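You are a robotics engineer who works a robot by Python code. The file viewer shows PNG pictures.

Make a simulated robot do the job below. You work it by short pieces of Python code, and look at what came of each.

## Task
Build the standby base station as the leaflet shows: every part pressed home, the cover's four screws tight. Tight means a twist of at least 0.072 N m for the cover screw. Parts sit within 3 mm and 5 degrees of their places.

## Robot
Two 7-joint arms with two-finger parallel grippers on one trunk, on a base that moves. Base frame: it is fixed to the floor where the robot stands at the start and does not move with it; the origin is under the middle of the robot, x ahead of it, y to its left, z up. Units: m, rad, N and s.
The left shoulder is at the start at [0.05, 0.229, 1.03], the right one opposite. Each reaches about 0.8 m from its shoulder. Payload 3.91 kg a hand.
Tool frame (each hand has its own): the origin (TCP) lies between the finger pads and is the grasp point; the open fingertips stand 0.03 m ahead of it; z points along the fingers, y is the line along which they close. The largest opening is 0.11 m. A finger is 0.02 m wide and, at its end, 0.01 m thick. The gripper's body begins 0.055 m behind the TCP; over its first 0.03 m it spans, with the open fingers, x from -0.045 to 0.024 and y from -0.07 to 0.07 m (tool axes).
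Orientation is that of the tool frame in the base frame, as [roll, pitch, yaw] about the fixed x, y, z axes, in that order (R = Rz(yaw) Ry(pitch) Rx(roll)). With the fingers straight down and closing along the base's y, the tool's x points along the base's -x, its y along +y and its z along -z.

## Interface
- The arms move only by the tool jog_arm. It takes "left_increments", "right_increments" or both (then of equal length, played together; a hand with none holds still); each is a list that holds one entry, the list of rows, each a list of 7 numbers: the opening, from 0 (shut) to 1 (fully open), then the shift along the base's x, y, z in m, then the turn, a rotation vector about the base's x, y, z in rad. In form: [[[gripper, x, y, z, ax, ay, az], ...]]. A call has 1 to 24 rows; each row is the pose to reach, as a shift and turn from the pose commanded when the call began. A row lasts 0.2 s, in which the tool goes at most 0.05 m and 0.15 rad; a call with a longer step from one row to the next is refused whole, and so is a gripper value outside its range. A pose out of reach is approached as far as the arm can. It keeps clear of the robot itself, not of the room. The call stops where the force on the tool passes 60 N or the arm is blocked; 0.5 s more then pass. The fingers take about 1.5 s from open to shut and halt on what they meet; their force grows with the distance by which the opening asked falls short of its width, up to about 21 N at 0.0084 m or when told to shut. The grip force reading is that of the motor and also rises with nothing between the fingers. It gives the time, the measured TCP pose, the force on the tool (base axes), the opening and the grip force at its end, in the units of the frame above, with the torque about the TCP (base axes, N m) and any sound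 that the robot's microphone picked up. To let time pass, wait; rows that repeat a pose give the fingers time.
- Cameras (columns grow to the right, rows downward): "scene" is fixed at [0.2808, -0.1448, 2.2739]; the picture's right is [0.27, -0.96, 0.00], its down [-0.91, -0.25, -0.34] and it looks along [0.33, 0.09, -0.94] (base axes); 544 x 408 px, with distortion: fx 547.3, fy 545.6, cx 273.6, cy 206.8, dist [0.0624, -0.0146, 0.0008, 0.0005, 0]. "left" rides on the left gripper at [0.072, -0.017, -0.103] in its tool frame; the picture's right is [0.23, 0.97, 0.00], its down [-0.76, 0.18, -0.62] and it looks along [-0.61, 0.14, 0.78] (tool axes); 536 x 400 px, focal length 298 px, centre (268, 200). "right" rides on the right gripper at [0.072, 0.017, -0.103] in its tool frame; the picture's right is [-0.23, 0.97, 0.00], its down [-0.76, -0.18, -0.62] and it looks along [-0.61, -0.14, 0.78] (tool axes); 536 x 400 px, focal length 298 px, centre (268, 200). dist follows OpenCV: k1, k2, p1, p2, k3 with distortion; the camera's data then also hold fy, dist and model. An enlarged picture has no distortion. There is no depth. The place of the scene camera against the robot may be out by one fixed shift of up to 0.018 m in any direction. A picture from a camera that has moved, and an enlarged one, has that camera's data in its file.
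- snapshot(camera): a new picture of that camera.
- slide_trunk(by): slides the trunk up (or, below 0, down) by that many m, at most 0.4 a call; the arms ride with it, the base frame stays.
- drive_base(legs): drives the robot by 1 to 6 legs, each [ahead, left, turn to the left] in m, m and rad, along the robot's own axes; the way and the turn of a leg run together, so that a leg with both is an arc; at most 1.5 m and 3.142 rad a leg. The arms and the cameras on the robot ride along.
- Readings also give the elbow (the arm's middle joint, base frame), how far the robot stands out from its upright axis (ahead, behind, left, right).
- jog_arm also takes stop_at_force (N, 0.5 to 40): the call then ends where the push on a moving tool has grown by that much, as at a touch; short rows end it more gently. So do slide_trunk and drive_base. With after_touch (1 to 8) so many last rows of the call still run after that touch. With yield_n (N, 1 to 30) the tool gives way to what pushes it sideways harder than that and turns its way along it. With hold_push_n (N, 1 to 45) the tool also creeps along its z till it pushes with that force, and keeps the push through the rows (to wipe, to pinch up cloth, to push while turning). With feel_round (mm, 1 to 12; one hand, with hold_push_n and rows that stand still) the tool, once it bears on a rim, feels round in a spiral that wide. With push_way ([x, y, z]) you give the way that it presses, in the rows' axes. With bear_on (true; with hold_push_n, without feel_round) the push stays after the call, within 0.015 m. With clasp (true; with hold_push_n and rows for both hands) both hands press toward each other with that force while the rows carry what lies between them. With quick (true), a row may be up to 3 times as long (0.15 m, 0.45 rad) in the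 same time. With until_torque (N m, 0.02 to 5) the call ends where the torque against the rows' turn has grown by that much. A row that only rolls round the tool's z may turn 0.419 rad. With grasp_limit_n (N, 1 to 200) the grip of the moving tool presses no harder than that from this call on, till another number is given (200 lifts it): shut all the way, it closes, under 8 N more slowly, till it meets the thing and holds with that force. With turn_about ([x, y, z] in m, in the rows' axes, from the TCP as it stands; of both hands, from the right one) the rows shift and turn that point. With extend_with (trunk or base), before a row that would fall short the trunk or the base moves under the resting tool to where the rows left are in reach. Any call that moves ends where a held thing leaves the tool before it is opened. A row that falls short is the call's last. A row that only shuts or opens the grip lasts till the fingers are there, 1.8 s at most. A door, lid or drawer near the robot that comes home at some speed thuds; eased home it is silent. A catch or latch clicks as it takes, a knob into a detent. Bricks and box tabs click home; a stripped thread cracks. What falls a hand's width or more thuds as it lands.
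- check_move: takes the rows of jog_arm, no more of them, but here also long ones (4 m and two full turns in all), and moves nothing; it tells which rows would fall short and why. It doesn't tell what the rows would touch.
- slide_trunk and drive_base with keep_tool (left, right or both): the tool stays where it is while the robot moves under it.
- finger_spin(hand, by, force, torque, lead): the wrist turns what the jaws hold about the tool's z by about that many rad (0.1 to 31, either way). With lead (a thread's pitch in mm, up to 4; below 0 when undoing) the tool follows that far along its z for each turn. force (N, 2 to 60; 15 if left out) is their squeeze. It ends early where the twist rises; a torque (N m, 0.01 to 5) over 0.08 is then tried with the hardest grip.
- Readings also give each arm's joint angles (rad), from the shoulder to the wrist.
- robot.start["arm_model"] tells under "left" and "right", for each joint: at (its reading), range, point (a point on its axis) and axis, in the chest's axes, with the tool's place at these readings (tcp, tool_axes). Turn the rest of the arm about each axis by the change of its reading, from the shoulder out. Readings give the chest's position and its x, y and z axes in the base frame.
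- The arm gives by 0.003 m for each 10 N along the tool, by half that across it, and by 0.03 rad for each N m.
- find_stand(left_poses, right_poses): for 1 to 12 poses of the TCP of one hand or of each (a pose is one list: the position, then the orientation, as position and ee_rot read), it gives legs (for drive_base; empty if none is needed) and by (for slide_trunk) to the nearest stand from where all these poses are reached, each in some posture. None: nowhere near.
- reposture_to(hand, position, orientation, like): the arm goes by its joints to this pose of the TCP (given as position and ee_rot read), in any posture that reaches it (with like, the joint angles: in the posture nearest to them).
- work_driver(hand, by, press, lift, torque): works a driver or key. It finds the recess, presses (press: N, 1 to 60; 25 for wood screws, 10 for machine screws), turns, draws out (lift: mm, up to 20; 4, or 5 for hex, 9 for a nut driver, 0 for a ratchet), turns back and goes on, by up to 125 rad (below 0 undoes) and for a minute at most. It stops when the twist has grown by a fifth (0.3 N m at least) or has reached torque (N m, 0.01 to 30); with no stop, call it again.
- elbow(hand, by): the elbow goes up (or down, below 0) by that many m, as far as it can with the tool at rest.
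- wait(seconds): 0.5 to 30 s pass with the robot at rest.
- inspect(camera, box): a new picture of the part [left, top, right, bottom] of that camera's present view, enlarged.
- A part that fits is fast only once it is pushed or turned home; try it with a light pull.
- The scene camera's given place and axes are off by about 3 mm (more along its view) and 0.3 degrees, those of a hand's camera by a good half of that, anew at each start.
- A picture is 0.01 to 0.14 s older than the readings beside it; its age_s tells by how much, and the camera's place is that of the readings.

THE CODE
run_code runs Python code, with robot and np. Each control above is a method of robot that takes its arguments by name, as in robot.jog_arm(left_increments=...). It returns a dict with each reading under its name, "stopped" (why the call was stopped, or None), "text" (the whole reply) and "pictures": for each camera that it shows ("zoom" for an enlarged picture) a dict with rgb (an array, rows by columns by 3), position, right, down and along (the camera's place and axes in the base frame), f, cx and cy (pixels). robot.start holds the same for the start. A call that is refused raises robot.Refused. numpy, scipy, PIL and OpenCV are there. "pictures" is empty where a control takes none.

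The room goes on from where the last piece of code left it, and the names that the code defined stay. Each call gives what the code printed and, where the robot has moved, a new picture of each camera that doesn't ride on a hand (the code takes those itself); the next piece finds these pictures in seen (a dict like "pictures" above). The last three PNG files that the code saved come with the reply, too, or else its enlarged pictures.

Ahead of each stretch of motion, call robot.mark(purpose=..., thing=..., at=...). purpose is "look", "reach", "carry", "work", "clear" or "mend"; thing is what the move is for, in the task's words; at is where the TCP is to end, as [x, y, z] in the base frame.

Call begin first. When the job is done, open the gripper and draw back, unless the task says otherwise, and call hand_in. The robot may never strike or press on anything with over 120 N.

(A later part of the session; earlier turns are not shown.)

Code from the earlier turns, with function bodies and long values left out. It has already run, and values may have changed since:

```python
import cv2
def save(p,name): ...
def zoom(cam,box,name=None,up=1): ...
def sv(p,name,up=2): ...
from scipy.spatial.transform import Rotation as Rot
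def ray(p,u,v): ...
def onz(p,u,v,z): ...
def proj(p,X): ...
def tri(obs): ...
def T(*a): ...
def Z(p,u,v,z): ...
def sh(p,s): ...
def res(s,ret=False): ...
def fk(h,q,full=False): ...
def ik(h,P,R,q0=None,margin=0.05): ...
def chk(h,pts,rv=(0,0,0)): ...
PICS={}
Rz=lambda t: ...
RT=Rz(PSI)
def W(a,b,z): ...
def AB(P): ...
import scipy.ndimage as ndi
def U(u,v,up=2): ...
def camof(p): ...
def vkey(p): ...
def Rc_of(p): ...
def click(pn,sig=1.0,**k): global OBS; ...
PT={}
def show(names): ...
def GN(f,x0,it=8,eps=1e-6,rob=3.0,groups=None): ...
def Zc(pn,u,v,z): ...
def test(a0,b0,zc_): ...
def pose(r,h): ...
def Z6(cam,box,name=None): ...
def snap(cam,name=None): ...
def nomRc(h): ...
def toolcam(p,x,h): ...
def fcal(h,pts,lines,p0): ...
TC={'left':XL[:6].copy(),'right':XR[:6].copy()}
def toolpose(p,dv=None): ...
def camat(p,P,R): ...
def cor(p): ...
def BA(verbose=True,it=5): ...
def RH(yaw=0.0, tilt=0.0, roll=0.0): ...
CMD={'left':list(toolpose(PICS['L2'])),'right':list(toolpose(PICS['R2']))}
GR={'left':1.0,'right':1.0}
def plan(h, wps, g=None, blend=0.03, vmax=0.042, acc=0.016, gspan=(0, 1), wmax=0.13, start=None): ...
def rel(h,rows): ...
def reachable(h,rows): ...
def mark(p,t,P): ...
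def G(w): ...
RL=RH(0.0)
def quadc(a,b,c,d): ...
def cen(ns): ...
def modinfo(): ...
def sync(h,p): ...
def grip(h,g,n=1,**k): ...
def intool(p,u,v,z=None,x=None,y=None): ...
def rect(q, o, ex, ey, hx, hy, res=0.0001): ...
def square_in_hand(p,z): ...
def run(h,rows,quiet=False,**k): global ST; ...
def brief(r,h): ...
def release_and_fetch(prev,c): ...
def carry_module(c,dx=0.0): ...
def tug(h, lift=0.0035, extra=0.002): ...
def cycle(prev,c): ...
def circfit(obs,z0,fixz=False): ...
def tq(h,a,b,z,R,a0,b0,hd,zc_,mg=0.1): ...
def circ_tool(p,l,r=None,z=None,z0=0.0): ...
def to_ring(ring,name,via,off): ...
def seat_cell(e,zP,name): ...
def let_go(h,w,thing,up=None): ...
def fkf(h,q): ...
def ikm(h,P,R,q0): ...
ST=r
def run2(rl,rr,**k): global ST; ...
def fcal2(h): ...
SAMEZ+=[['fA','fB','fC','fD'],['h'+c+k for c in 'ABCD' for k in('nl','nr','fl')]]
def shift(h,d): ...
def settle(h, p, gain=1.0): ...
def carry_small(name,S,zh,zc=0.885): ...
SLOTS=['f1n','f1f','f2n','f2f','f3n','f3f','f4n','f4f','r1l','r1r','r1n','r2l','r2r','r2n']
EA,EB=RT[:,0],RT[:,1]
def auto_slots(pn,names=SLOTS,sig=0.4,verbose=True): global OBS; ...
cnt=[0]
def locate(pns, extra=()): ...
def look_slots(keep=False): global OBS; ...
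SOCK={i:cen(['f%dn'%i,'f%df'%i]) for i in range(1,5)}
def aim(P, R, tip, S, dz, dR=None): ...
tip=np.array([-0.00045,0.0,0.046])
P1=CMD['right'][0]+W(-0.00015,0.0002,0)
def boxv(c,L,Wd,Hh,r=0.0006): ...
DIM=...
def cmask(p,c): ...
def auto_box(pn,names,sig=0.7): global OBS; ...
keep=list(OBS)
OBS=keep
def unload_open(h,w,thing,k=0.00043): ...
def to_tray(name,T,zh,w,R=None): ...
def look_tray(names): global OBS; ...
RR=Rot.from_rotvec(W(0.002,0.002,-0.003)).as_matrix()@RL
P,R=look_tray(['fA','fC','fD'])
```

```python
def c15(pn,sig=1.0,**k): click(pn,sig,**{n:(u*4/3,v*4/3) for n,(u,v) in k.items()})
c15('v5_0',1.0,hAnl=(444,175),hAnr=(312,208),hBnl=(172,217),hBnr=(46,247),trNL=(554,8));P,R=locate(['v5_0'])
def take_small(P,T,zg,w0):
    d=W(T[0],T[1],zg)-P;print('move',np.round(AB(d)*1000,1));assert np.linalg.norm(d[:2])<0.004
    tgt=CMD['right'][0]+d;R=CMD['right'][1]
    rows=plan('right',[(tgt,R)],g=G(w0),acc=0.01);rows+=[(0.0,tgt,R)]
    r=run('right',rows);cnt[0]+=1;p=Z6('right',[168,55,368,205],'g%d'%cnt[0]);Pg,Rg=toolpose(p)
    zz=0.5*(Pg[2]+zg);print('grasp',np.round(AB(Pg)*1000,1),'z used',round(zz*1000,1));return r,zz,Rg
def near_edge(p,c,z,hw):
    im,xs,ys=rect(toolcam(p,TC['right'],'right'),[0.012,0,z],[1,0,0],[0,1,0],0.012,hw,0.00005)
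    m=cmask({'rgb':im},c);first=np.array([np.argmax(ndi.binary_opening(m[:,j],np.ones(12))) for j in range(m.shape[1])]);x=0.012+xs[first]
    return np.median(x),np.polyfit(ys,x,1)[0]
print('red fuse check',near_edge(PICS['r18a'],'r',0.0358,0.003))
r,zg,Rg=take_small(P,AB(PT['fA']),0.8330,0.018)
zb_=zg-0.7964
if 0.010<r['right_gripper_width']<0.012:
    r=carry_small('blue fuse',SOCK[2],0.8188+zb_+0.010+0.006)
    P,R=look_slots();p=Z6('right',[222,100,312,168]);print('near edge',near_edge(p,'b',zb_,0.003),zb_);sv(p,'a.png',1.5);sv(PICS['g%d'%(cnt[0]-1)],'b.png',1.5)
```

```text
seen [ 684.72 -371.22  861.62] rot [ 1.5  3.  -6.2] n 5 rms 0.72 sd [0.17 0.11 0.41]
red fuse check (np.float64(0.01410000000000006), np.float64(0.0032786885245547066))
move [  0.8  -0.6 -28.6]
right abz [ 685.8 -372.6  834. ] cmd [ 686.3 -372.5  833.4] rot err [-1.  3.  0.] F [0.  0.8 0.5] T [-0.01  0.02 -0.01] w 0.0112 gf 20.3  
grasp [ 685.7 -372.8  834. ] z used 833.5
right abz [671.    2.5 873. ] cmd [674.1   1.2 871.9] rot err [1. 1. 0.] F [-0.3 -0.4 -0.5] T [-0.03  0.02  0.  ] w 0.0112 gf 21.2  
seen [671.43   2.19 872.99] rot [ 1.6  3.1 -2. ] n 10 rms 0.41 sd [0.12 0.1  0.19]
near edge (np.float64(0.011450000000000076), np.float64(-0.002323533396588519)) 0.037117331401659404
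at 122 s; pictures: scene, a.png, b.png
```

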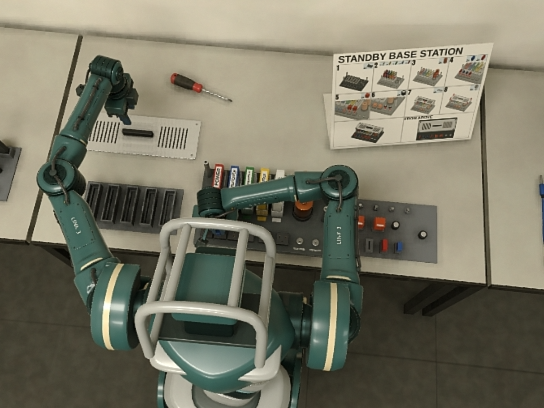

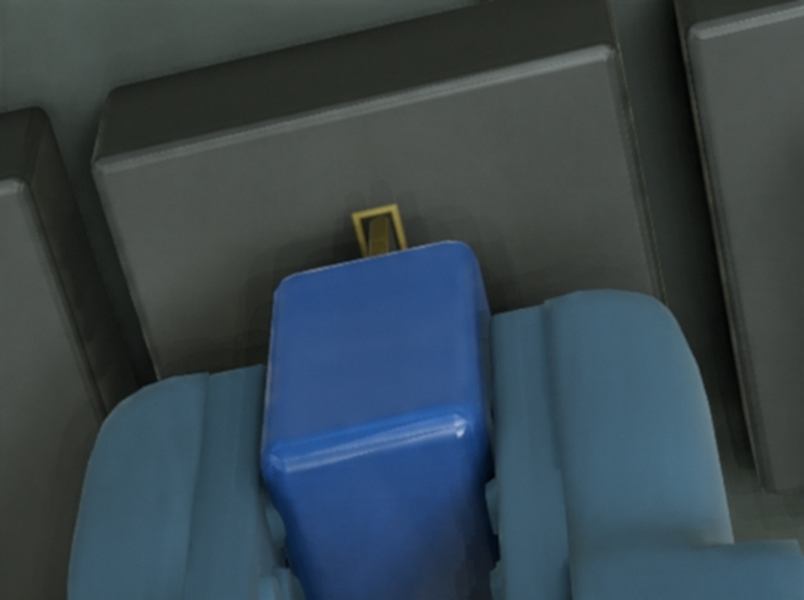

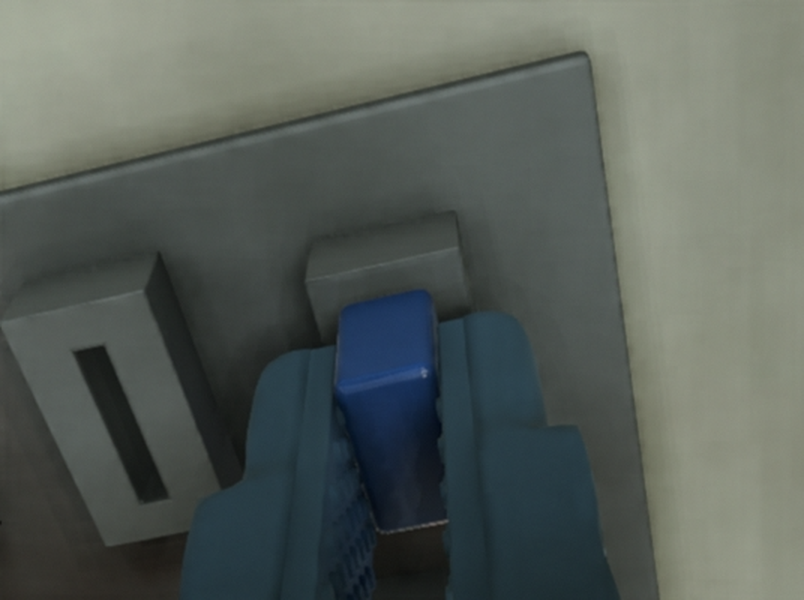

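```python
print(intool(p,380*4/3,216*4/3,z=zb_+0.010)*1000)
def plug(name,tip,S,force=20,rows=7,depth=0.010,P=None,R=None,dR=None,tol=0.0004):
    for k in range(3):
        d=aim(P,R,tip,S,0.0015 if k==0 else 0.001,dR);Rc=CMD['right'][1] if dR is None else dR@CMD['right'][1];dR=None
        if k and np.linalg.norm(d[:2])<tol: break
        if k and abs(d[2])<0.0004: d[2]=0
        run('right',plan('right',[(CMD['right'][0]+d,Rc)],acc=0.005),quiet=True)
        P,R=look_slots();print('  left to go',np.round(AB(aim(P,R,tip,S,0))*1000,2),'F',ST['right_force'])
    d=aim(P,R,tip,S,0)
    if np.linalg.norm(d[:2])>0.0008: print('not aligned');return None
    mark('work',name,P+d-[0,0,depth])
    r=run('right',[(0.0,CMD['right'][0]+d*[0.7,0.7,0],CMD['right'][1])]*rows,hold_push_n=force)
    P,R=look_slots();print('  in by',np.round(AB(aim(P,R,tip,S,0))*1000,2));return r
tip=np.array([0.00045,0.0,zb_+0.010])
r=plug('blue fuse',tip,SOCK[2],P=P,R=R)
sv(Z6('right',[222,100,312,168]),'a.png',1.2)
```

```text
[ 9.4869 -0.0459 47.1173]
seen [676.12   0.33 867.21] rot [ 1.9  3.7 -1.8] n 9 rms 0.52 sd [0.12 0.1  0.19]
  left to go [-1.42  0.8  -1.32] F [0.5, 0.3, -0.7]
seen [674.5    1.25 867.04] rot [ 1.4  2.9 -1.7] n 9 rms 0.5 sd [0.12 0.1  0.19]
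  left to go [ 0.16 -0.1  -1.14] F [-0.6, -0.2, -0.4]
right abz [674.3   1.1 856.7] cmd [676.    0.9 850.5] rot err [-1.  1.  2.] F [ 0.3 -3.1 20.7] T [-0.16  0.08  0.  ] w 0.0112 gf 21.3  ['heard: snap']
seen [674.98   1.26 856.28] rot [ 0.8  2.8 -1.6] n 10 rms 0.43 sd [0.12 0.09 0.17]
  in by [-0.33 -0.08  9.61]
at 125 s; pictures: scene, a.png
```

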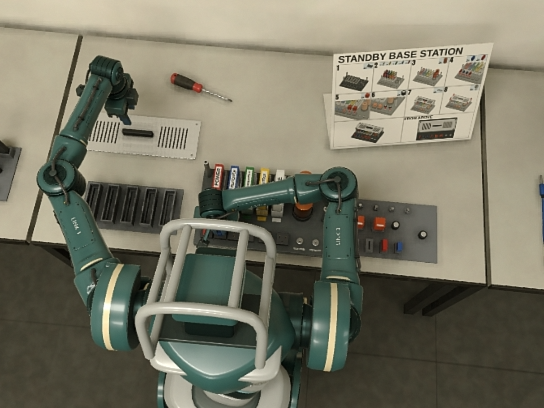

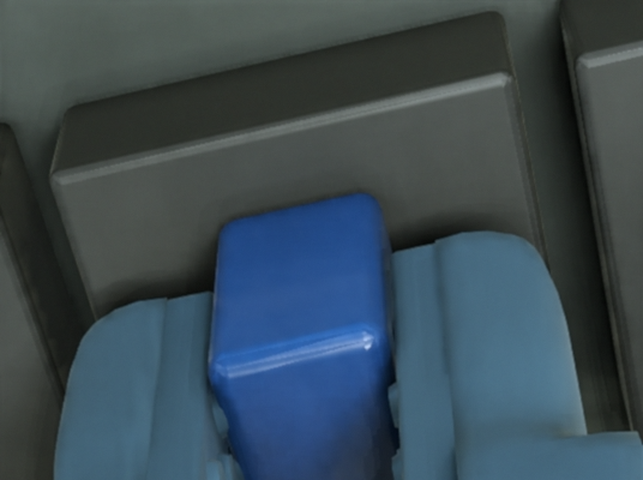

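```python
def carry_small(name,S,zh,zc=0.885):
    P,R=CMD['right'];a,b,z=AB(P);mark('carry',name,W(S[0],S[1],zh-0.015))
    rows=plan('right',[(W(a,b,zc+0.005),None),(W(S[0],S[1],max(zc,zh+0.008)+0.012),None),(W(S[0],S[1],zh+0.004),None)],blend=[0.025,0.012])
    rows+=[(rows[-1][0],W(S[0],S[1],zh),rows[-1][2])]
    return run('right',rows)
def plug(name,tip,S,force=20,rows=7,depth=0.010,P=None,R=None,dR=None,tol=0.0005):
    for k in range(3):
        d=aim(P,R,tip,S,0.0015 if k==0 else 0.001,dR);Rc=CMD['right'][1] if dR is None else dR@CMD['right'][1];dR=None
        if k and np.linalg.norm(d[:2])<tol: break
        if k and abs(d[2])<0.0004: d[2]=0
        if k==0: d[:2]*=0.7
        run('right',plan('right',[(CMD['right'][0]+d,Rc)],acc=0.005),quiet=True)
        P,R=look_slots();print('  left to go',np.round(AB(aim(P,R,tip,S,0))*1000,2),'F',ST['right_force'])
    d=aim(P,R,tip,S,0)
    if np.linalg.norm(d[:2])>0.0008: print('not aligned');return None
    mark('work',name,P+d-[0,0,depth])
    r=run('right',[(0.0,CMD['right'][0]+d*[0.7,0.7,0],CMD['right'][1])]*rows,hold_push_n=force)
    P,R=look_slots();print('  in by',np.round(AB(aim(P,R,tip,S,0))*1000,2));return r
def fuse_cycle(prev,name,n,si,left,c,hl):
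    unload_open('right',0.021,prev)
    P=np.array(ST['right_position']);shift('right',0.6*(P-CMD['right'][0])*[1,1,0])
    to_tray(name,AB(PT[n]),0.862,0.024)
    P,R=look_tray(left)
    if c=='b': P=P+W(0,-0.0003,0)
    r,zg,Rg=take_small(P,AB(PT[n]),0.8330,0.018);zb_=zg-0.7962
    if not 0.010<r['right_gripper_width']<0.012: return None
    shift('right',0.5*(np.array(r['right_position'])-CMD['right'][0])*[1,1,0])
    carry_small(name,SOCK[si],0.8188+zb_+0.010+0.006)
    P,R=look_slots();p=Z6('right',[222,100,312,168]);x,sl=near_edge(p,c,zb_,0.003);print('near edge',x,sl);sv(p,'b.png',1.2)
    if abs(x-hl)>0.002: return None
    r=plug(name,np.array([x-hl,0,zb_+0.010]),SOCK[si],P=P,R=R);sv(Z6('right',[222,100,312,168]),'c.png',1.2);return r
r=fuse_cycle('blue fuse','second blue fuse','fD',3,['fC','fD'],'b',0.0110)
```

```text
right abz [675.2   0.7 857.3] cmd [676.    0.9 860.4] rot err [-4.  3.  2.] F [ 0.1 -0.2 -0.1] T [0.02 0.06 0.  ] w 0.0214 gf 0.1  
right abz [ 684.2 -492.4  859.6] cmd [ 685.3 -492.4  862. ] rot err [ 1. -0.  4.] F [-0.  -0.6 -0.1] T [ 0.04 -0.03  0.01] w 0.0242 gf 0.0  
v11_0 {'fC': (np.float64(1.047), [5.4, -6.9]), 'fD': (np.float64(0.972), [2.4, -6.1])}
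v11_1 {}
v11_2 {'fC': (np.float64(1.044), [5.4, -7.0])}
seen [ 685.32 -493.42  859.46] rot [ 3.   1.2 -0.2] n 3 rms 0.92 sd [0.22 0.11 0.42]
move [ -0.    1.3 -26.5]
right abz [ 685.  -491.2  833.8] cmd [ 685.2 -491.2  835.5] rot err [-1.  1.  5.] F [ 0.7 -0.9  0.3] T [-0.02  0.01 -0.02] w 0.0114 gf 21.5  
grasp [ 684.9 -491.1  833.8] z used 833.4
right abz [674.  -36.  871.6] cmd [674.  -36.7 872. ] rot err [-1.  1.  5.] F [-0.5  0.7  0.4] T [-0.03  0.01 -0.05] w 0.0113 gf 20.7  
seen [673.91 -36.59 871.23] rot [1.2 3.  2.1] n 11 rms 0.3 sd [0.13 0.11 0.2 ]
near edge 0.010600000000000082 0.01506570925346155
seen [673.73 -36.59 867.18] rot [1.1 3.  1.7] n 11 rms 0.39 sd [0.13 0.1  0.19]
  left to go [ 0.05 -0.2  -1.18] F [-0.1, 0.1, -0.2]
right abz [675.1 -36.5 855.5] cmd [673.9 -37.  849.9] rot err [-0. -5.  3.] F [ 0.7 -2.7 18.8] T [-0.1  -0.01 -0.03] w 0.0113 gf 20.9  ['heard: snap']
seen [674.4  -36.81 856.07] rot [ 2.  -2.4  0.5] n 9 rms 0.44 sd [0.13 0.1  0.18]
  in by [-0.88 -0.02  9.93]
at 137 s; pictures: scene, a.png, b.png, c.png
```

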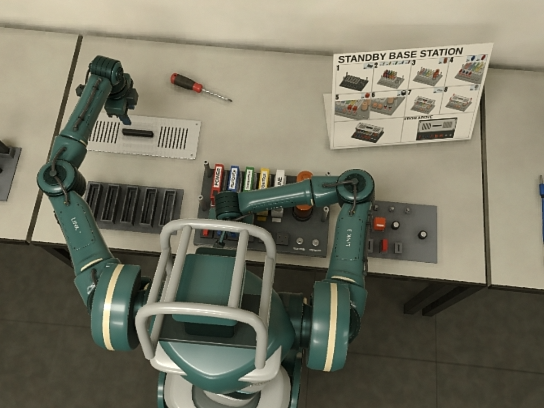

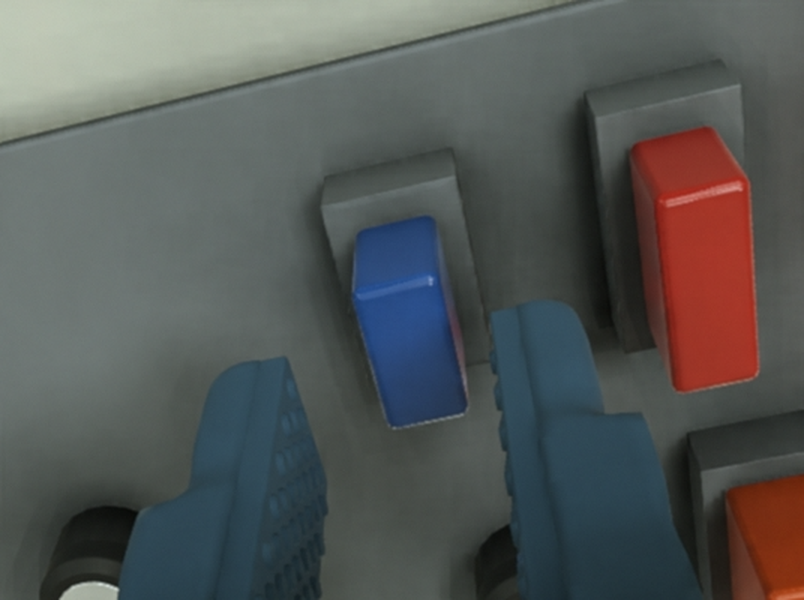

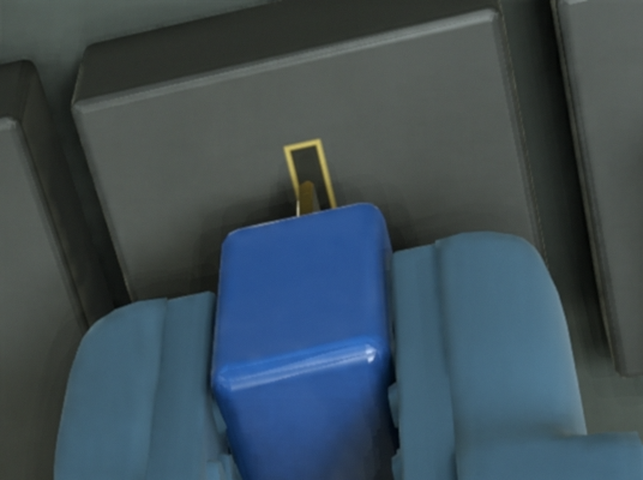

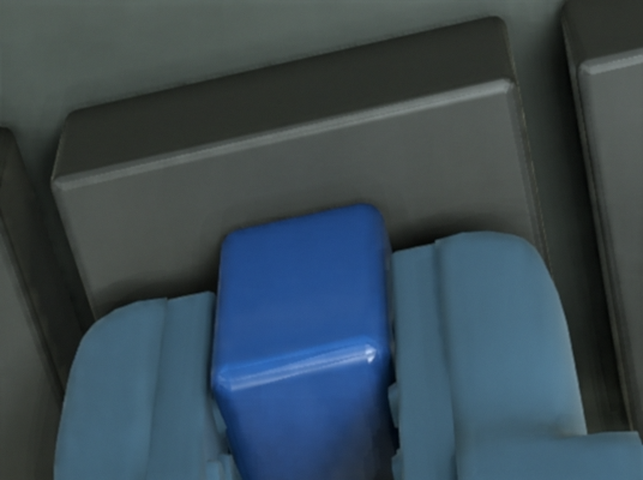

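```python
r=fuse_cycle('second blue fuse','second red fuse','fC',4,['fC'],'r',0.0145)
import os
os.remove('b.png')
```

```text
right abz [675.1 -36.5 855.6] cmd [673.9 -37.  858.9] rot err [-0. -3.  3.] F [-0.1  0.2  0.5] T [0.   0.01 0.  ] w 0.0209 gf 0.0  
right abz [ 683.1 -452.9  862.8] cmd [ 685.3 -452.2  862. ] rot err [-0.  2.  5.] F [-0.5  0.3 -0.6] T [-0.02  0.    0.  ] w 0.0233 gf 0.0  
v16_0 {'fC': (np.float64(1.012), [-0.8, 0.4])}
v16_1 {}
v16_2 {}
seen [ 683.26 -452.19  862.51] rot [1.5 4.5 2. ] n 1 rms 0.39 sd [0.32 0.15 0.56]
move [  2.1   0.  -29.5]
right abz [ 686.5 -452.4  833.8] cmd [ 687.4 -452.2  832.5] rot err [-0.  4.  3.] F [0.1 0.7 0.2] T [0.   0.01 0.03] w 0.0109 gf 20.6  
grasp [ 686.3 -452.1  833.4] z used 833.2
right abz [674.3 -74.8 870.6] cmd [674.  -74.7 871.8] rot err [-0. -0.  3.] F [-0.2  0.4 -0.1] T [-0.01 -0.02  0.02] w 0.0109 gf 21.3  
seen [674.44 -75.19 870.45] rot [ 1.6  2.3 -0.4] n 7 rms 0.29 sd [0.16 0.14 0.27]
near edge 0.014700000000000057 0.0029332068824986517
seen [674.18 -73.97 868.  ] rot [1.3 2.  0. ] n 7 rms 0.24 sd [0.17 0.14 0.26]
  left to go [ 0.14 -0.83 -2.24] F [-0.7, 1.2, 0.0]
seen [674.2  -74.92 866.93] rot [1.5 0.3 0. ] n 7 rms 0.63 sd [0.16 0.14 0.26]
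  left to go [ 0.04  0.11 -1.16] F [-0.2, 0.4, 0.6]
right abz [674.  -74.8 854.2] cmd [674.1 -75.2 848.4] rot err [ 1. -4.  2.] F [ 0.8 -3.1 19.4] T [-0.12  0.05  0.03] w 0.0109 gf 21.4  ['heard: snap']
seen [674.98 -74.74 854.87] rot [ 2.1 -1.5 -0.9] n 7 rms 0.4 sd [0.16 0.13 0.24]
  in by [-0.83 -0.1  10.89]
at 149 s; pictures: scene, a.png, c.png
```

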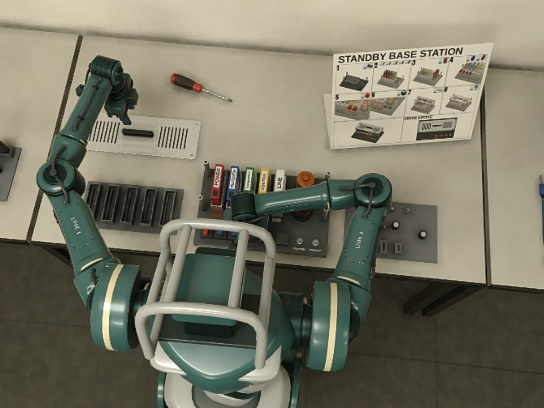

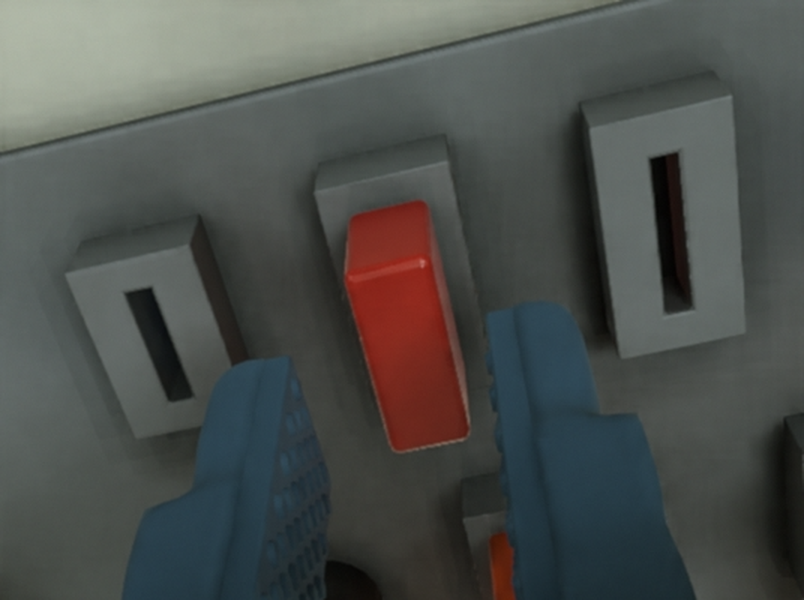

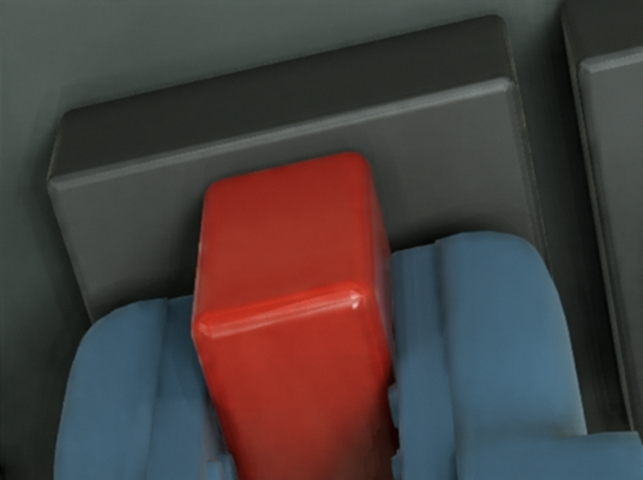

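```python
zr_=PT['eA'][2]
RA=np.array([Zc('st1',u,v,zr_) for u,v in((157,280),(273,289),(267,403),(151,394))]);RB=np.array([Zc('st1',u,v,zr_) for u,v in((408,303),(524,312),(521,426),(404,417))])
print(RA*1000,RB*1000,RA.mean(0),RB.mean(0))
unload_open('right',0.021,'second red fuse')
shift('right',0.5*(np.array(ST['right_position'])-CMD['right'][0])*[1,1,0])
def to_tray2(name,T,zh,w):
    P,R0=CMD['right'];a,b,z=AB(P);mark('reach',name,W(T[0],T[1],zh-0.03))
    rows=plan('right',[(W(a,b,0.90),R0),(W(0.682,-0.33,0.90),RR),(W(T[0],T[1],0.895),RR),(W(T[0],T[1],zh+0.004),RR)],g=G(w),blend=[0.018,0.04,0.015],gspan=(0.25,0.8))
    return run('right',rows+[(G(w),W(T[0],T[1],zh),RR)])
r=to_tray2('relay',RA.mean(0),0.868,0.042)
Z6('right',[168,55,368,205],'r20a');snap('right','R20');sv(PICS['r20a'],'a.png');sv(PICS['R20'],'b.png')
```

```text
[[ 758.0926 -363.6689  825.4257]
 [ 758.5125 -390.4436  825.4257]
 [ 730.724  -390.2086  825.4257]
 [ 730.2945 -363.5984  825.4257]] [[ 758.1406 -421.6036  825.4257]
 [ 758.56   -448.3224  825.4257]
 [ 730.8698 -448.4173  825.4257]
 [ 730.4185 -421.6342  825.4257]] [ 0.7444 -0.377   0.8254] [ 0.7445 -0.435   0.8254]
right abz [673.7 -73.3 855.5] cmd [674.1 -75.2 857.7] rot err [ 1. -4.  2.] F [-0.6 -0.4  0. ] T [-0.01 -0.02 -0.02] w 0.021 gf 0.0  
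right abz [ 746.4 -377.5  867.7] cmd [ 744.4 -377.   868. ] rot err [1. 3. 4.] F [0.2 0.4 0.4] T [ 0.01 -0.03  0.02] w 0.042 gf 0.1
at 153 s; pictures: scene, a.png, b.png
```

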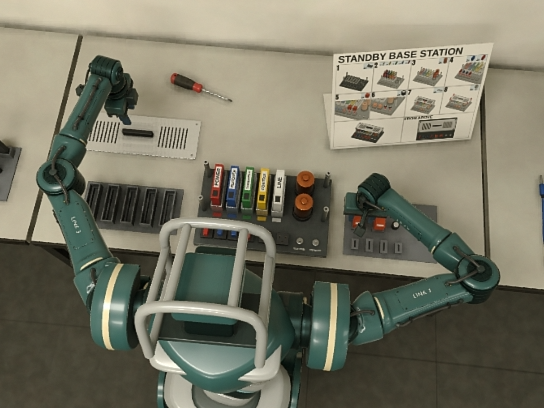

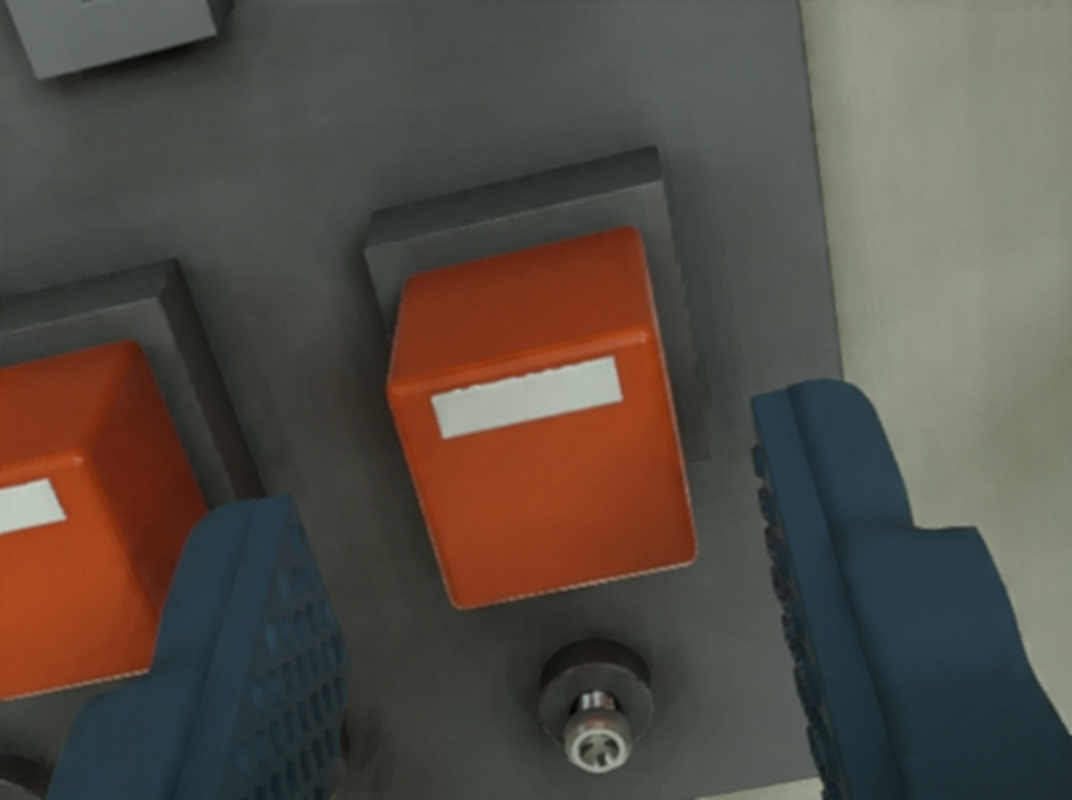

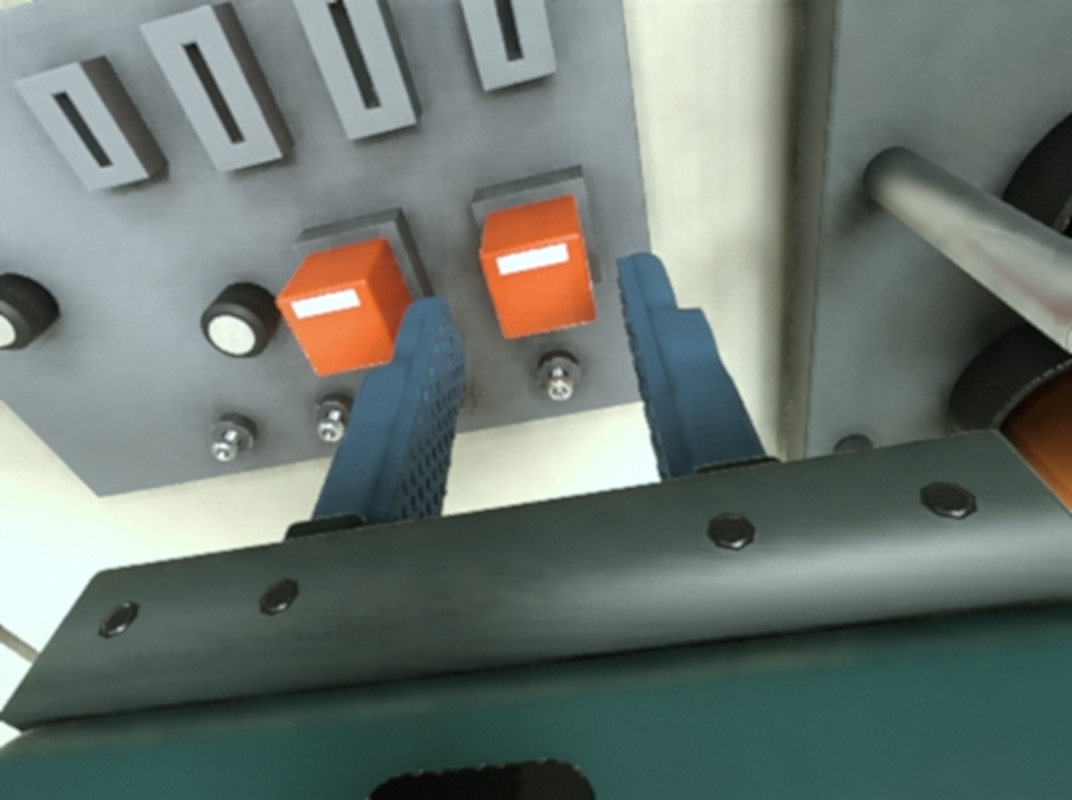

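```python
click('r20a',1.2,eA=quadc((431,396),(615,356),(623,400),(442,439)),wA=(599,751),jAnl=(662,179),jAnr=(365,251),jBnl=(159,294))
click('R20',0.6,eB=quadc((291,303),(354,289),(360,305),(297,320)),kA=(231,335),wC=(330,430),wD=(225,450),hDnl=(79,62),hDnr=(17,80),hDfl=(148,178),hCnr=(141,24))
click('st1',0.9,jAnl=(111,441),jAnr=(263,453),jBnl=(360,463))
click('l13s',2.0,wA=(313*4/3,335*4/3))
OBS=[o for o in OBS if not(o[0]=='st1' and o[1] in('hBnl','hCnl','hDnl','hAnl')) and not(o[0]=='L6' and o[1]=='s2nl') and not o[0].startswith('v5')]
SAMEZ.append(['jAnl','jAnr','jBnl']);BA()
show(['eA','eB','jAnl','jAnr','jBnl','kA','kB','wA','wB','wC','wD','r1l','r1r','r1n','r2l','r2r','r2n','k1','k2'])
P,R=toolpose(PICS['r20a']);print(AB(P)*1000,AB(Rot.from_matrix(R@RL.T).as_rotvec())*1000)
zr_=PT['eA'][2]
C=np.array([Zc('r20a',u,v,zr_-0.0003) for u,v in((387,385),(653,326),(698,562),(455,610))]);print(C*1000,C.mean(0)*1000)
print(np.array([Zc('r20a',u,v,zr_) for u,v in((431,396),(615,356),(623,400),(442,439))])*1000)
for z in (0.795,0.797,0.799): print(Zc('r20a',406,277,z)*1000,Zc('r20a',638,225,z)*1000)
# socket blocks
print(np.array([Zc('l1a',u,v,PT['r1l'][2]) for u,v in((441,252),(684,308),(711,541),(481,488),(76,164),(329,224),(377,465),(136,411))])*1000)
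```

```text
rms 0.49 scene [-7.8  8.7  7.1 -3.2  1.3 -3.8] FW 9.76
left [  71.27  -16.68 -103.84    1.88    0.19   -1.76] sd [0.22 0.19 0.24 1.24 0.99 0.78]
right [  74.87   16.74 -103.09    2.02    3.92   -0.55] sd [0.24 0.19 0.27 1.41 1.07 0.83]
bad [('st1', 'jAnl', [2.8, -0.2])] finger 2.2
eA [ 735.6 -376.8  826.9]; eB [ 735.8 -434.8  826.9]; jAnl [ 728.1 -359.6  795.8]; jAnr [ 728.5 -393.8  795.8]; jBnl [ 728.  -417.5  795.9]; kA [ 750.8 -483.1  801.8]; kB [ 729.9 -558.8  801.8]; wA [ 800.2 -382.   798.6]; wB [ 800.  -426.9  798.5]; wC [ 800.  -471.8  798.5]; wD [ 800.2 -516.8  798.5]; r1l [ 677.  -114.7  818.9]; r1r [ 676.9 -130.7  818.9]; r1n [ 666.  -122.7  818.9]; r2l [ 676.9 -162.7  818.9]; r2r [ 676.9 -178.7  818.9]; r2n [ 665.9 -170.6  818.9]; k1 [ 673.7 -218.7  817.4]; k2 [ 673.9 -263.   817.4]; 
[ 745.1089 -377.6915  867.877 ] [1.786  5.7488 1.8427]
[[ 731.4919 -389.7336  826.5653]
 [ 731.4084 -363.4719  826.5653]
 [ 757.8426 -363.4838  826.5653]
 [ 757.8488 -389.8213  826.5653]] [ 744.6479 -376.6277  826.5653]
[[ 733.4259 -385.8176  826.8653]
 [ 733.4141 -367.5531  826.8653]
 [ 738.0307 -367.6672  826.8653]
 [ 738.082  -385.9558  826.8653]]
[ 732.6531 -390.1909  795.    ] [ 732.7464 -363.4849  795.    ]
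[ 731.9518 -389.863   797.    ] [ 732.0441 -363.4599  797.    ]
[ 731.2506 -389.5352  799.    ] [ 731.3418 -363.4348  799.    ]
[[ 657.2472 -138.5842  818.8923]
 [ 656.9489 -105.5736  818.8923]
 [ 690.4624 -105.8484  818.8923]
 [ 690.3041 -139.0021  818.8923]
 [ 657.1567 -186.3709  818.8923]
 [ 657.0828 -153.435   818.8923]
 [ 690.3823 -153.727   818.8923]
 [ 690.4534 -187.1628  818.8923]]
at 153 s; pictures: none, as the robot has not moved
```

```python
RSOCK={i:np.array([0.6738,AB(PT['r%dn'%i])[1],PT['r1n'][2]]) for i in(1,2)}
def carry2(name,S,zh,zc=0.893):
    P,R=CMD['right'];a,b,z=AB(P);mark('carry',name,W(S[0],S[1],zh-0.015))
    w=[(W(a,b,zc),None),(W(0.684,-0.335,zc+0.003),None),(W(S[0],S[1],max(zc,zh+0.018)),None),(W(S[0],S[1],zh+0.004),None)]
    rows=plan('right',w,blend=[0.02,0.03,0.01]);rows+=[(rows[-1][0],W(S[0],S[1],zh),rows[-1][2])]
    return run('right',rows)
r,zg,Rg=take_small(P,(0.74465,-0.37665),0.839,0.035);gp='g%d'%cnt[0];sv(PICS[gp],'a.png',1.5)
if 0.025<r['right_gripper_width']<0.028:
    r=carry2('relay',RSOCK[1],0.8189+0.051+0.007)
    P,R=look_slots();p=Z6('right',[188,75,348,195],'r21a');sv(p,'b.png',2)
    sv(zoom('scene',[345,205,405,250]),'c.png',1.2)
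```

```text
move [ -0.5   1.  -28.9]
right abz [ 743.4 -375.2  839.4] cmd [ 743.9 -375.9  839.1] rot err [-0. -3.  5.] F [-1.5 -0.3 -0.8] T [ 0.02 -0.01  0.  ] w 0.0258 gf 21.2  
grasp [ 743.5 -375.1  839.3] z used 839.1
right abz [ 674.3 -122.3  875.7] cmd [ 673.8 -122.7  876.9] rot err [3. 2. 4.] F [0.5 0.4 0. ] T [0.03 0.04 0.  ] w 0.0262 gf 21.2  
seen [ 673.85 -123.3   875.25] rot [3.1 5.1 0.5] n 3 rms 0.78 sd [0.27 0.18 0.5 ]
at 158 s; pictures: scene, a.png, b.png, c.png
```

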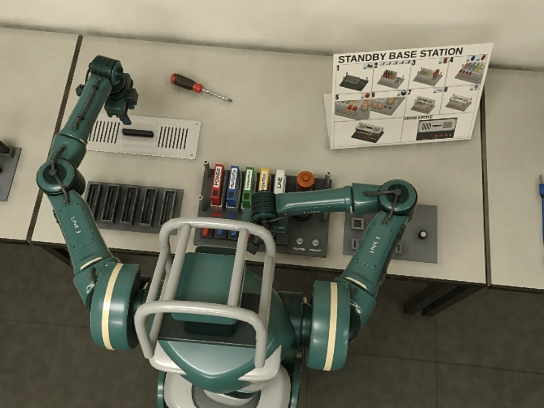

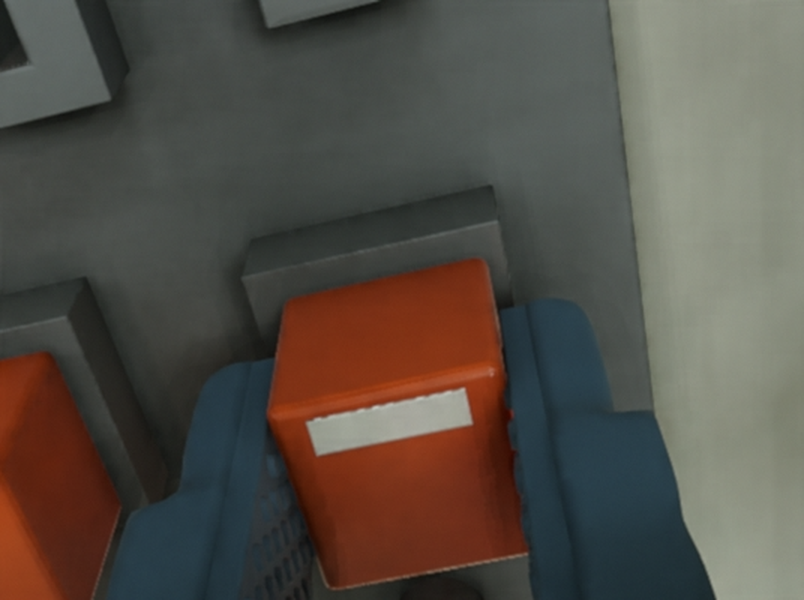

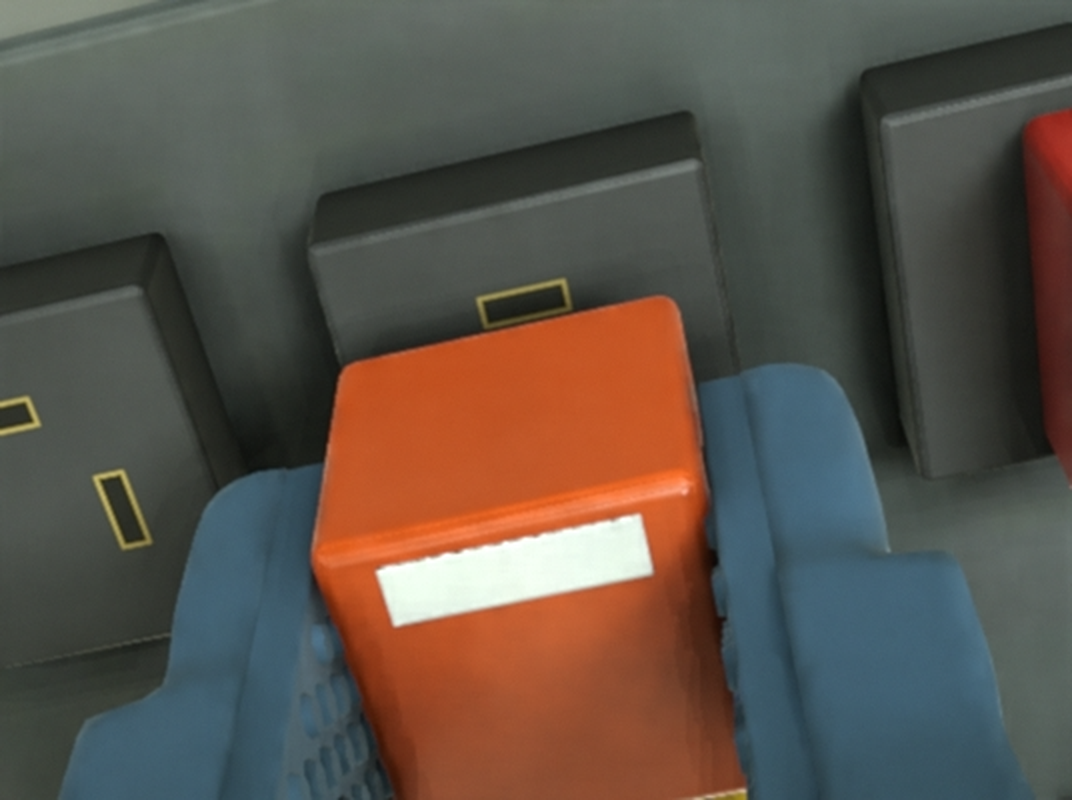

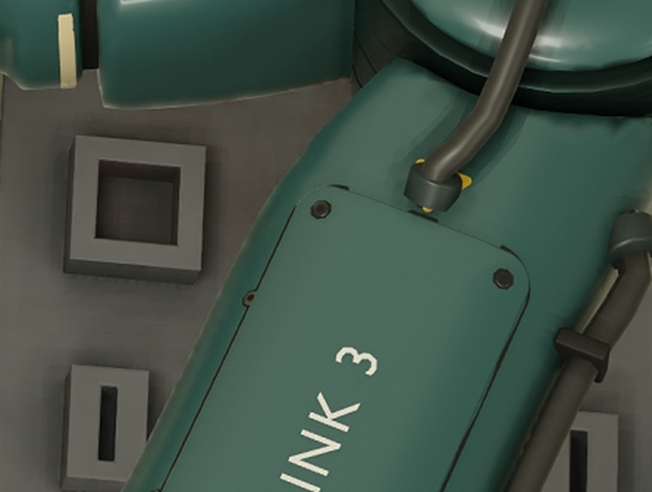

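```python
c15(gp,1.0,jAnl=(497,220),jAnr=(243,277),jBnl=(68,317));Pg,Rg=locate([gp]);OBS=[o for o in OBS if o[0]!=gp]
def stripe(p,z):
    im,xs,ys=rect(toolcam(p,TC['right'],'right'),[0.009,0,z],[1,0,0],[0,1,0],0.007,0.0125,0.00005)
    v=im[...,2].astype(float);lab,k=ndi.label(v>(np.percentile(v,92)+np.percentile(v,30))/2);l=1+np.argmax(ndi.sum(lab>0,lab,range(1,k+1)));i,j=np.nonzero(lab==l)
    x,y=xs[i]+0.009,ys[j];return x.mean(),y.mean(),y.std()*12**.5,x.std()*12**.5,np.polyfit(y,x,1)[0]
zs_=Pg[2]-PT['eA'][2];s=stripe(p,zs_);print(zs_,s)
P0,R0=toolpose(PICS['r20a']);print('ref',stripe(PICS['r20a'],P0[2]-PT['eA'][2]))
def look_slots(keep=False):
    global OBS
    cnt[0]+=1;pns=[]
    for i,box in enumerate([[110,95,300,237],[0,110,150,222],[260,40,450,182],[400,20,536,122]]):
        pn='v%d_%d'%(cnt[0],i);Z6('right',box,pn);pns.append(pn);auto_slots(pn,sig=0.6,verbose=False);auto_tags(pn)
    P,R=locate(pns)
    if not keep: OBS=[o for o in OBS if o[0] not in pns]
    return P,R
def auto_tags(pn,sig=0.8):
    p=PICS[pn];q=cor(p);H_,W_=p['rgb'].shape[:2]
    for n in('t1','t2','t3','t4','t5'):
        uv=proj(q,PT[n]+np.array([[sx*0.0075,sy*0.0145,0] for sx in(-1,1) for sy in(-1,1)])@RT.T)
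        if uv.min()<2 or uv[:,0].max()>W_-2 or uv[:,1].max()>H_-2: continue
        im,xs,ys=rect(q,PT[n],EA,EB,0.0085,0.0155,0.0001);f=im.astype(float);c=np.median(f[65:105,95:215].reshape(-1,3),0);bg=np.median(f[2:8].reshape(-1,3),0)
        if np.linalg.norm(c-bg)<35: continue
        t=(f-bg)@(c-bg)/((c-bg)@(c-bg));lab,k=ndi.label(t>0.5);l=lab[85,155]
        if l==0: continue
        i,j=np.nonzero(lab==l);L,Wd=ys[j].std()*12**.5,xs[i].std()*12**.5
        if abs(L-TAGD[0])<0.0005 and abs(Wd-TAGD[1])<0.0005 and abs(len(i)*1e-8/(L*Wd)-1)<0.03: OBS.append((pn,n,*proj(q,PT[n]+xs[i].mean()*EA+ys[j].mean()*EB),sig))
        elif DBG: print(n,L,Wd)
TAGD=(0.024,0.012);DBG=True;n0=len(OBS);auto_tags('l1a');print(OBS[n0:]);OBS=OBS[:n0];DBG=False
P,R=look_slots()
```

```text
seen [ 743.58 -375.33  839.29] rot [ 1.4 -1.3  1.6] n 3 rms 0.79 sd [0.22 0.13 0.44]
0.012423207183497875 (np.float64(0.00782015813143774), np.float64(-5.3014652545984584e-05), np.float64(0.01814926238107114), np.float64(0.004742875028166675), np.float64(0.004328453459234431))
ref (np.float64(0.009195070730003533), np.float64(0.000882896728373572), np.float64(0.018107421680496835), np.float64(0.004739616027345062), np.float64(0.0009979938420003596))
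t5 0.024206809182638435 0.011155024506016643
[]
seen [ 673.85 -123.31  875.25] rot [3.1 5.1 0.5] n 3 rms 0.78 sd [0.27 0.18 0.5 ]
at 158 s; pictures: 327_zoom.png, 328_zoom.png, 329_zoom.png
```

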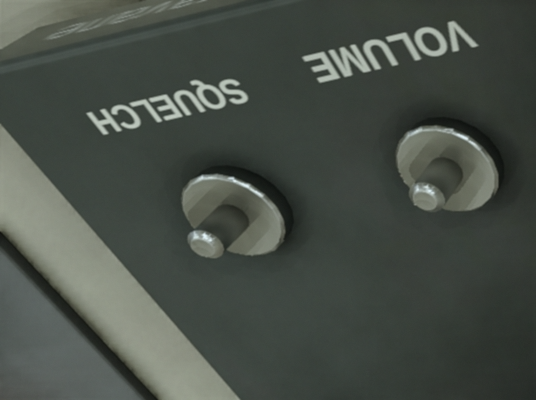

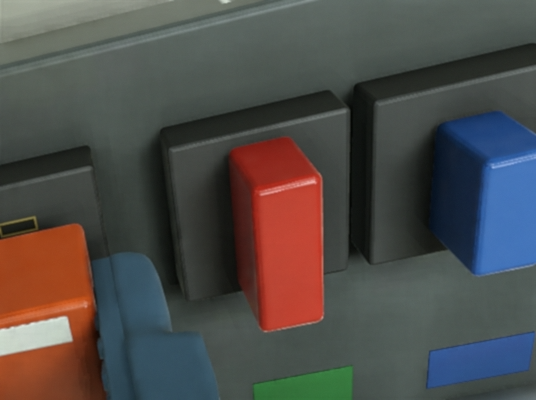

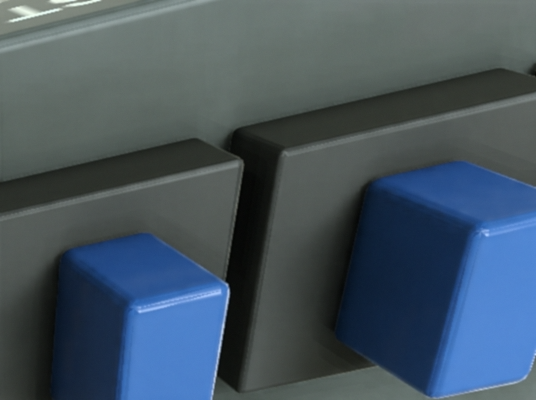

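```python
TAGD=(0.0242,0.0111)
def auto_slots(pn,names=SLOTS,sig=0.4,verbose=True):
    global OBS
    p=PICS[pn];q=cor(p);found={}
    for n in names:
        u,v=proj(q,PT[n]);H_,W_=p['rgb'].shape[:2]
        if not(12<u<W_-12 and 12<v<H_-12): continue
        tr=n in('r1n','r2n');im,xs,ys=rect(q,PT[n],EB if tr else EA,EA if tr else EB,0.0058,0.0036,0.00008)
        f=im.astype(float);g=np.minimum(f[...,0],f[...,1]*1.15)-f[...,2];g=g-np.percentile(g,30);g[ndi.binary_dilation(f[...,1]<0.68*f[...,0]-3,iterations=2)]=0;mx=np.percentile(g,97)
        if mx<18: continue
        lab,k=ndi.label(g>0.45*mx);sz=ndi.sum(g>0.45*mx,lab,range(1,k+1));m=ndi.binary_fill_holes(lab==1+np.argmax(sz));i,j=np.nonzero(m)
        L,Wd=np.ptp(xs[i]),np.ptp(ys[j]);fill=m.sum()*0.00008**2/max(L*Wd,1e-12)
        if not(0.0076<L<0.0088 and 0.0029<Wd<0.0042 and fill>0.85): continue
        X=PT[n]+xs[i].mean()*(EB if tr else EA)+ys[j].mean()*(EA if tr else EB);found[n]=(proj(q,X),L,Wd)
    OBS=[o for o in OBS if not(o[0]==pn and o[1] in found)]+[(pn,n,*v[0],sig) for n,v in found.items()]
    return list(found)
def look_slots(keep=False):
    global OBS
    cnt[0]+=1;pns=[]
    for i,box in enumerate([[110,95,300,237],[0,110,150,222],[300,110,490,252],[400,110,536,212]]):
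        pn='v%d_%d'%(cnt[0],i);Z6('right',box,pn);pns.append(pn);auto_slots(pn,sig=0.6,verbose=False);auto_tags(pn)
    print([o[1] for o in OBS if o[0] in pns],end=' ');P,R=locate(pns)
    if not keep: OBS=[o for o in OBS if o[0] not in pns]
    return P,R
P,R=look_slots()
tip=np.array([s[0]-0.00895,s[1],0.053]);print(AB(aim(P,R,tip,RSOCK[1],0))*1000)
r=plug('relay',tip,RSOCK[1],force=8,rows=6,depth=0.012,P=P,R=R,dR=Rot.from_rotvec(W(-0.001,-0.003,0)).as_matrix())
sv(Z6('right',[188,75,348,195]),'a.png',1.5)
```

```text
['r1n', 'r2l', 'r2r', 'r2n', 't2', 't3', 't1', 't2'] seen [ 673.81 -123.3   875.23] rot [2.9 5.3 1.1] n 8 rms 0.86 sd [0.09 0.08 0.13]
[-0.8575  0.5103 -3.3288]
['r1n', 'r2l', 'r2r', 'r2n', 't2', 't3', 't1', 't2'] seen [ 674.   -123.45  874.43] rot [2.7 2.8 1.1] n 8 rms 0.84 sd [0.09 0.08 0.13]
  left to go [-1.18  0.67 -2.54] F [0.7, 0.7, 0.2]
['r2l', 'r2r', 'r2n', 't2', 't3', 't1', 't2'] seen [ 671.99 -122.69  872.81] rot [4.4 3.6 2.2] n 7 rms 0.73 sd [0.09 0.08 0.13]
  left to go [ 0.87 -0.17 -0.91] F [-0.1, -0.2, -0.3]
['r2l', 'r2r', 'r2n', 't2', 't3', 't1', 't2'] seen [ 672.88 -122.6   872.99] rot [3.9 3.5 1.3] n 7 rms 0.78 sd [0.09 0.08 0.13]
  left to go [-0.03 -0.24 -1.1 ] F [1.4, -0.2, -0.1]
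right abz [ 674.4 -121.9  866.7] cmd [ 672.8 -121.9  864.8] rot err [3. 3. 4.] F [-1.2 -1.   6.4] T [-0.07 -0.03 -0.03] w 0.0262 gf 20.7  
['r2l', 'r2r', 'r2n', 't2', 't3', 't1', 't2'] seen [ 673.21 -122.83  866.32] rot [3.  2.3 1.6] n 7 rms 0.68 sd [0.09 0.08 0.12]
  in by [-0.42  0.04  5.58]
at 161 s; pictures: scene, a.png
```

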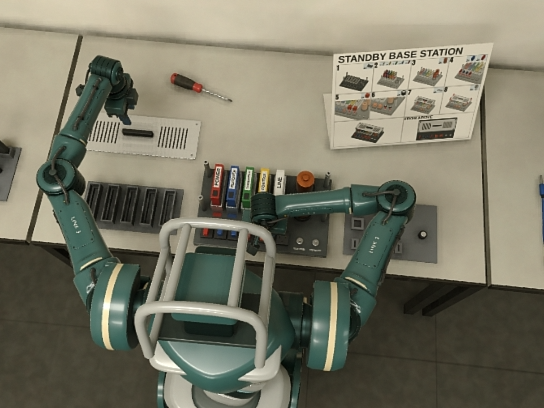

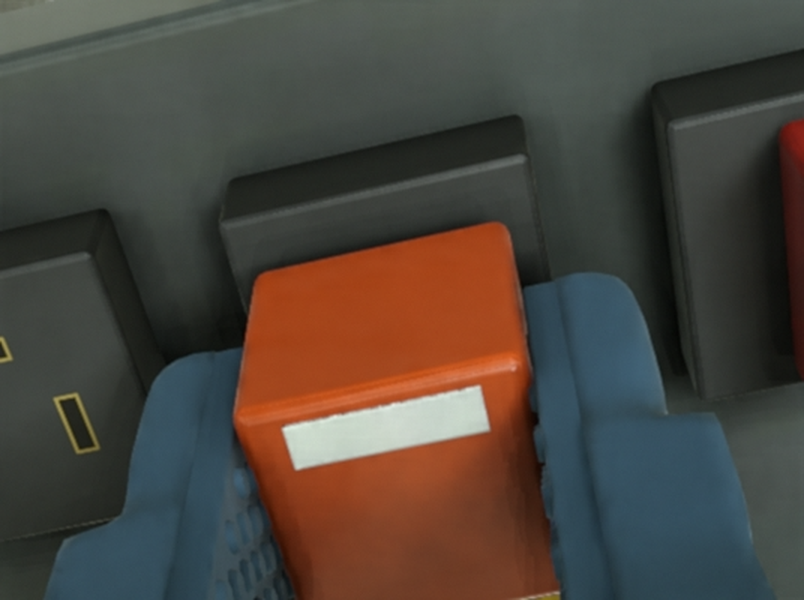

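```python
r=run('right',[(0.0,*CMD['right'])]*5,hold_push_n=24)
P,R=look_slots();print('  in by',np.round(AB(aim(P,R,tip,RSOCK[1],0))*1000,2))
p=Z6('right',[188,75,348,195]);sv(p,'a.png',1.5);print(stripe(p,zs_))
```

```text
right abz [ 673.  -123.   861.2] cmd [ 672.8 -121.9  854.4] rot err [ 2. -0.  4.] F [-1.  -5.4 22.5] T [-0.14  0.09 -0.02] w 0.0262 gf 21.0  ['heard: snap']
['r2l', 'r2r', 'r2n', 't2', 't3', 't2'] seen [ 673.11 -122.81  860.51] rot [ 2.4 -1.3  1.1] n 6 rms 0.42 sd [0.1  0.08 0.13]
  in by [-0.51  0.05 11.38]
(np.float64(0.007832906143987987), np.float64(-7.496448142878461e-05), np.float64(0.018182548539311914), np.float64(0.00474077068821781), np.float64(0.0035378313620223994))
at 162 s; pictures: scene, a.png
```

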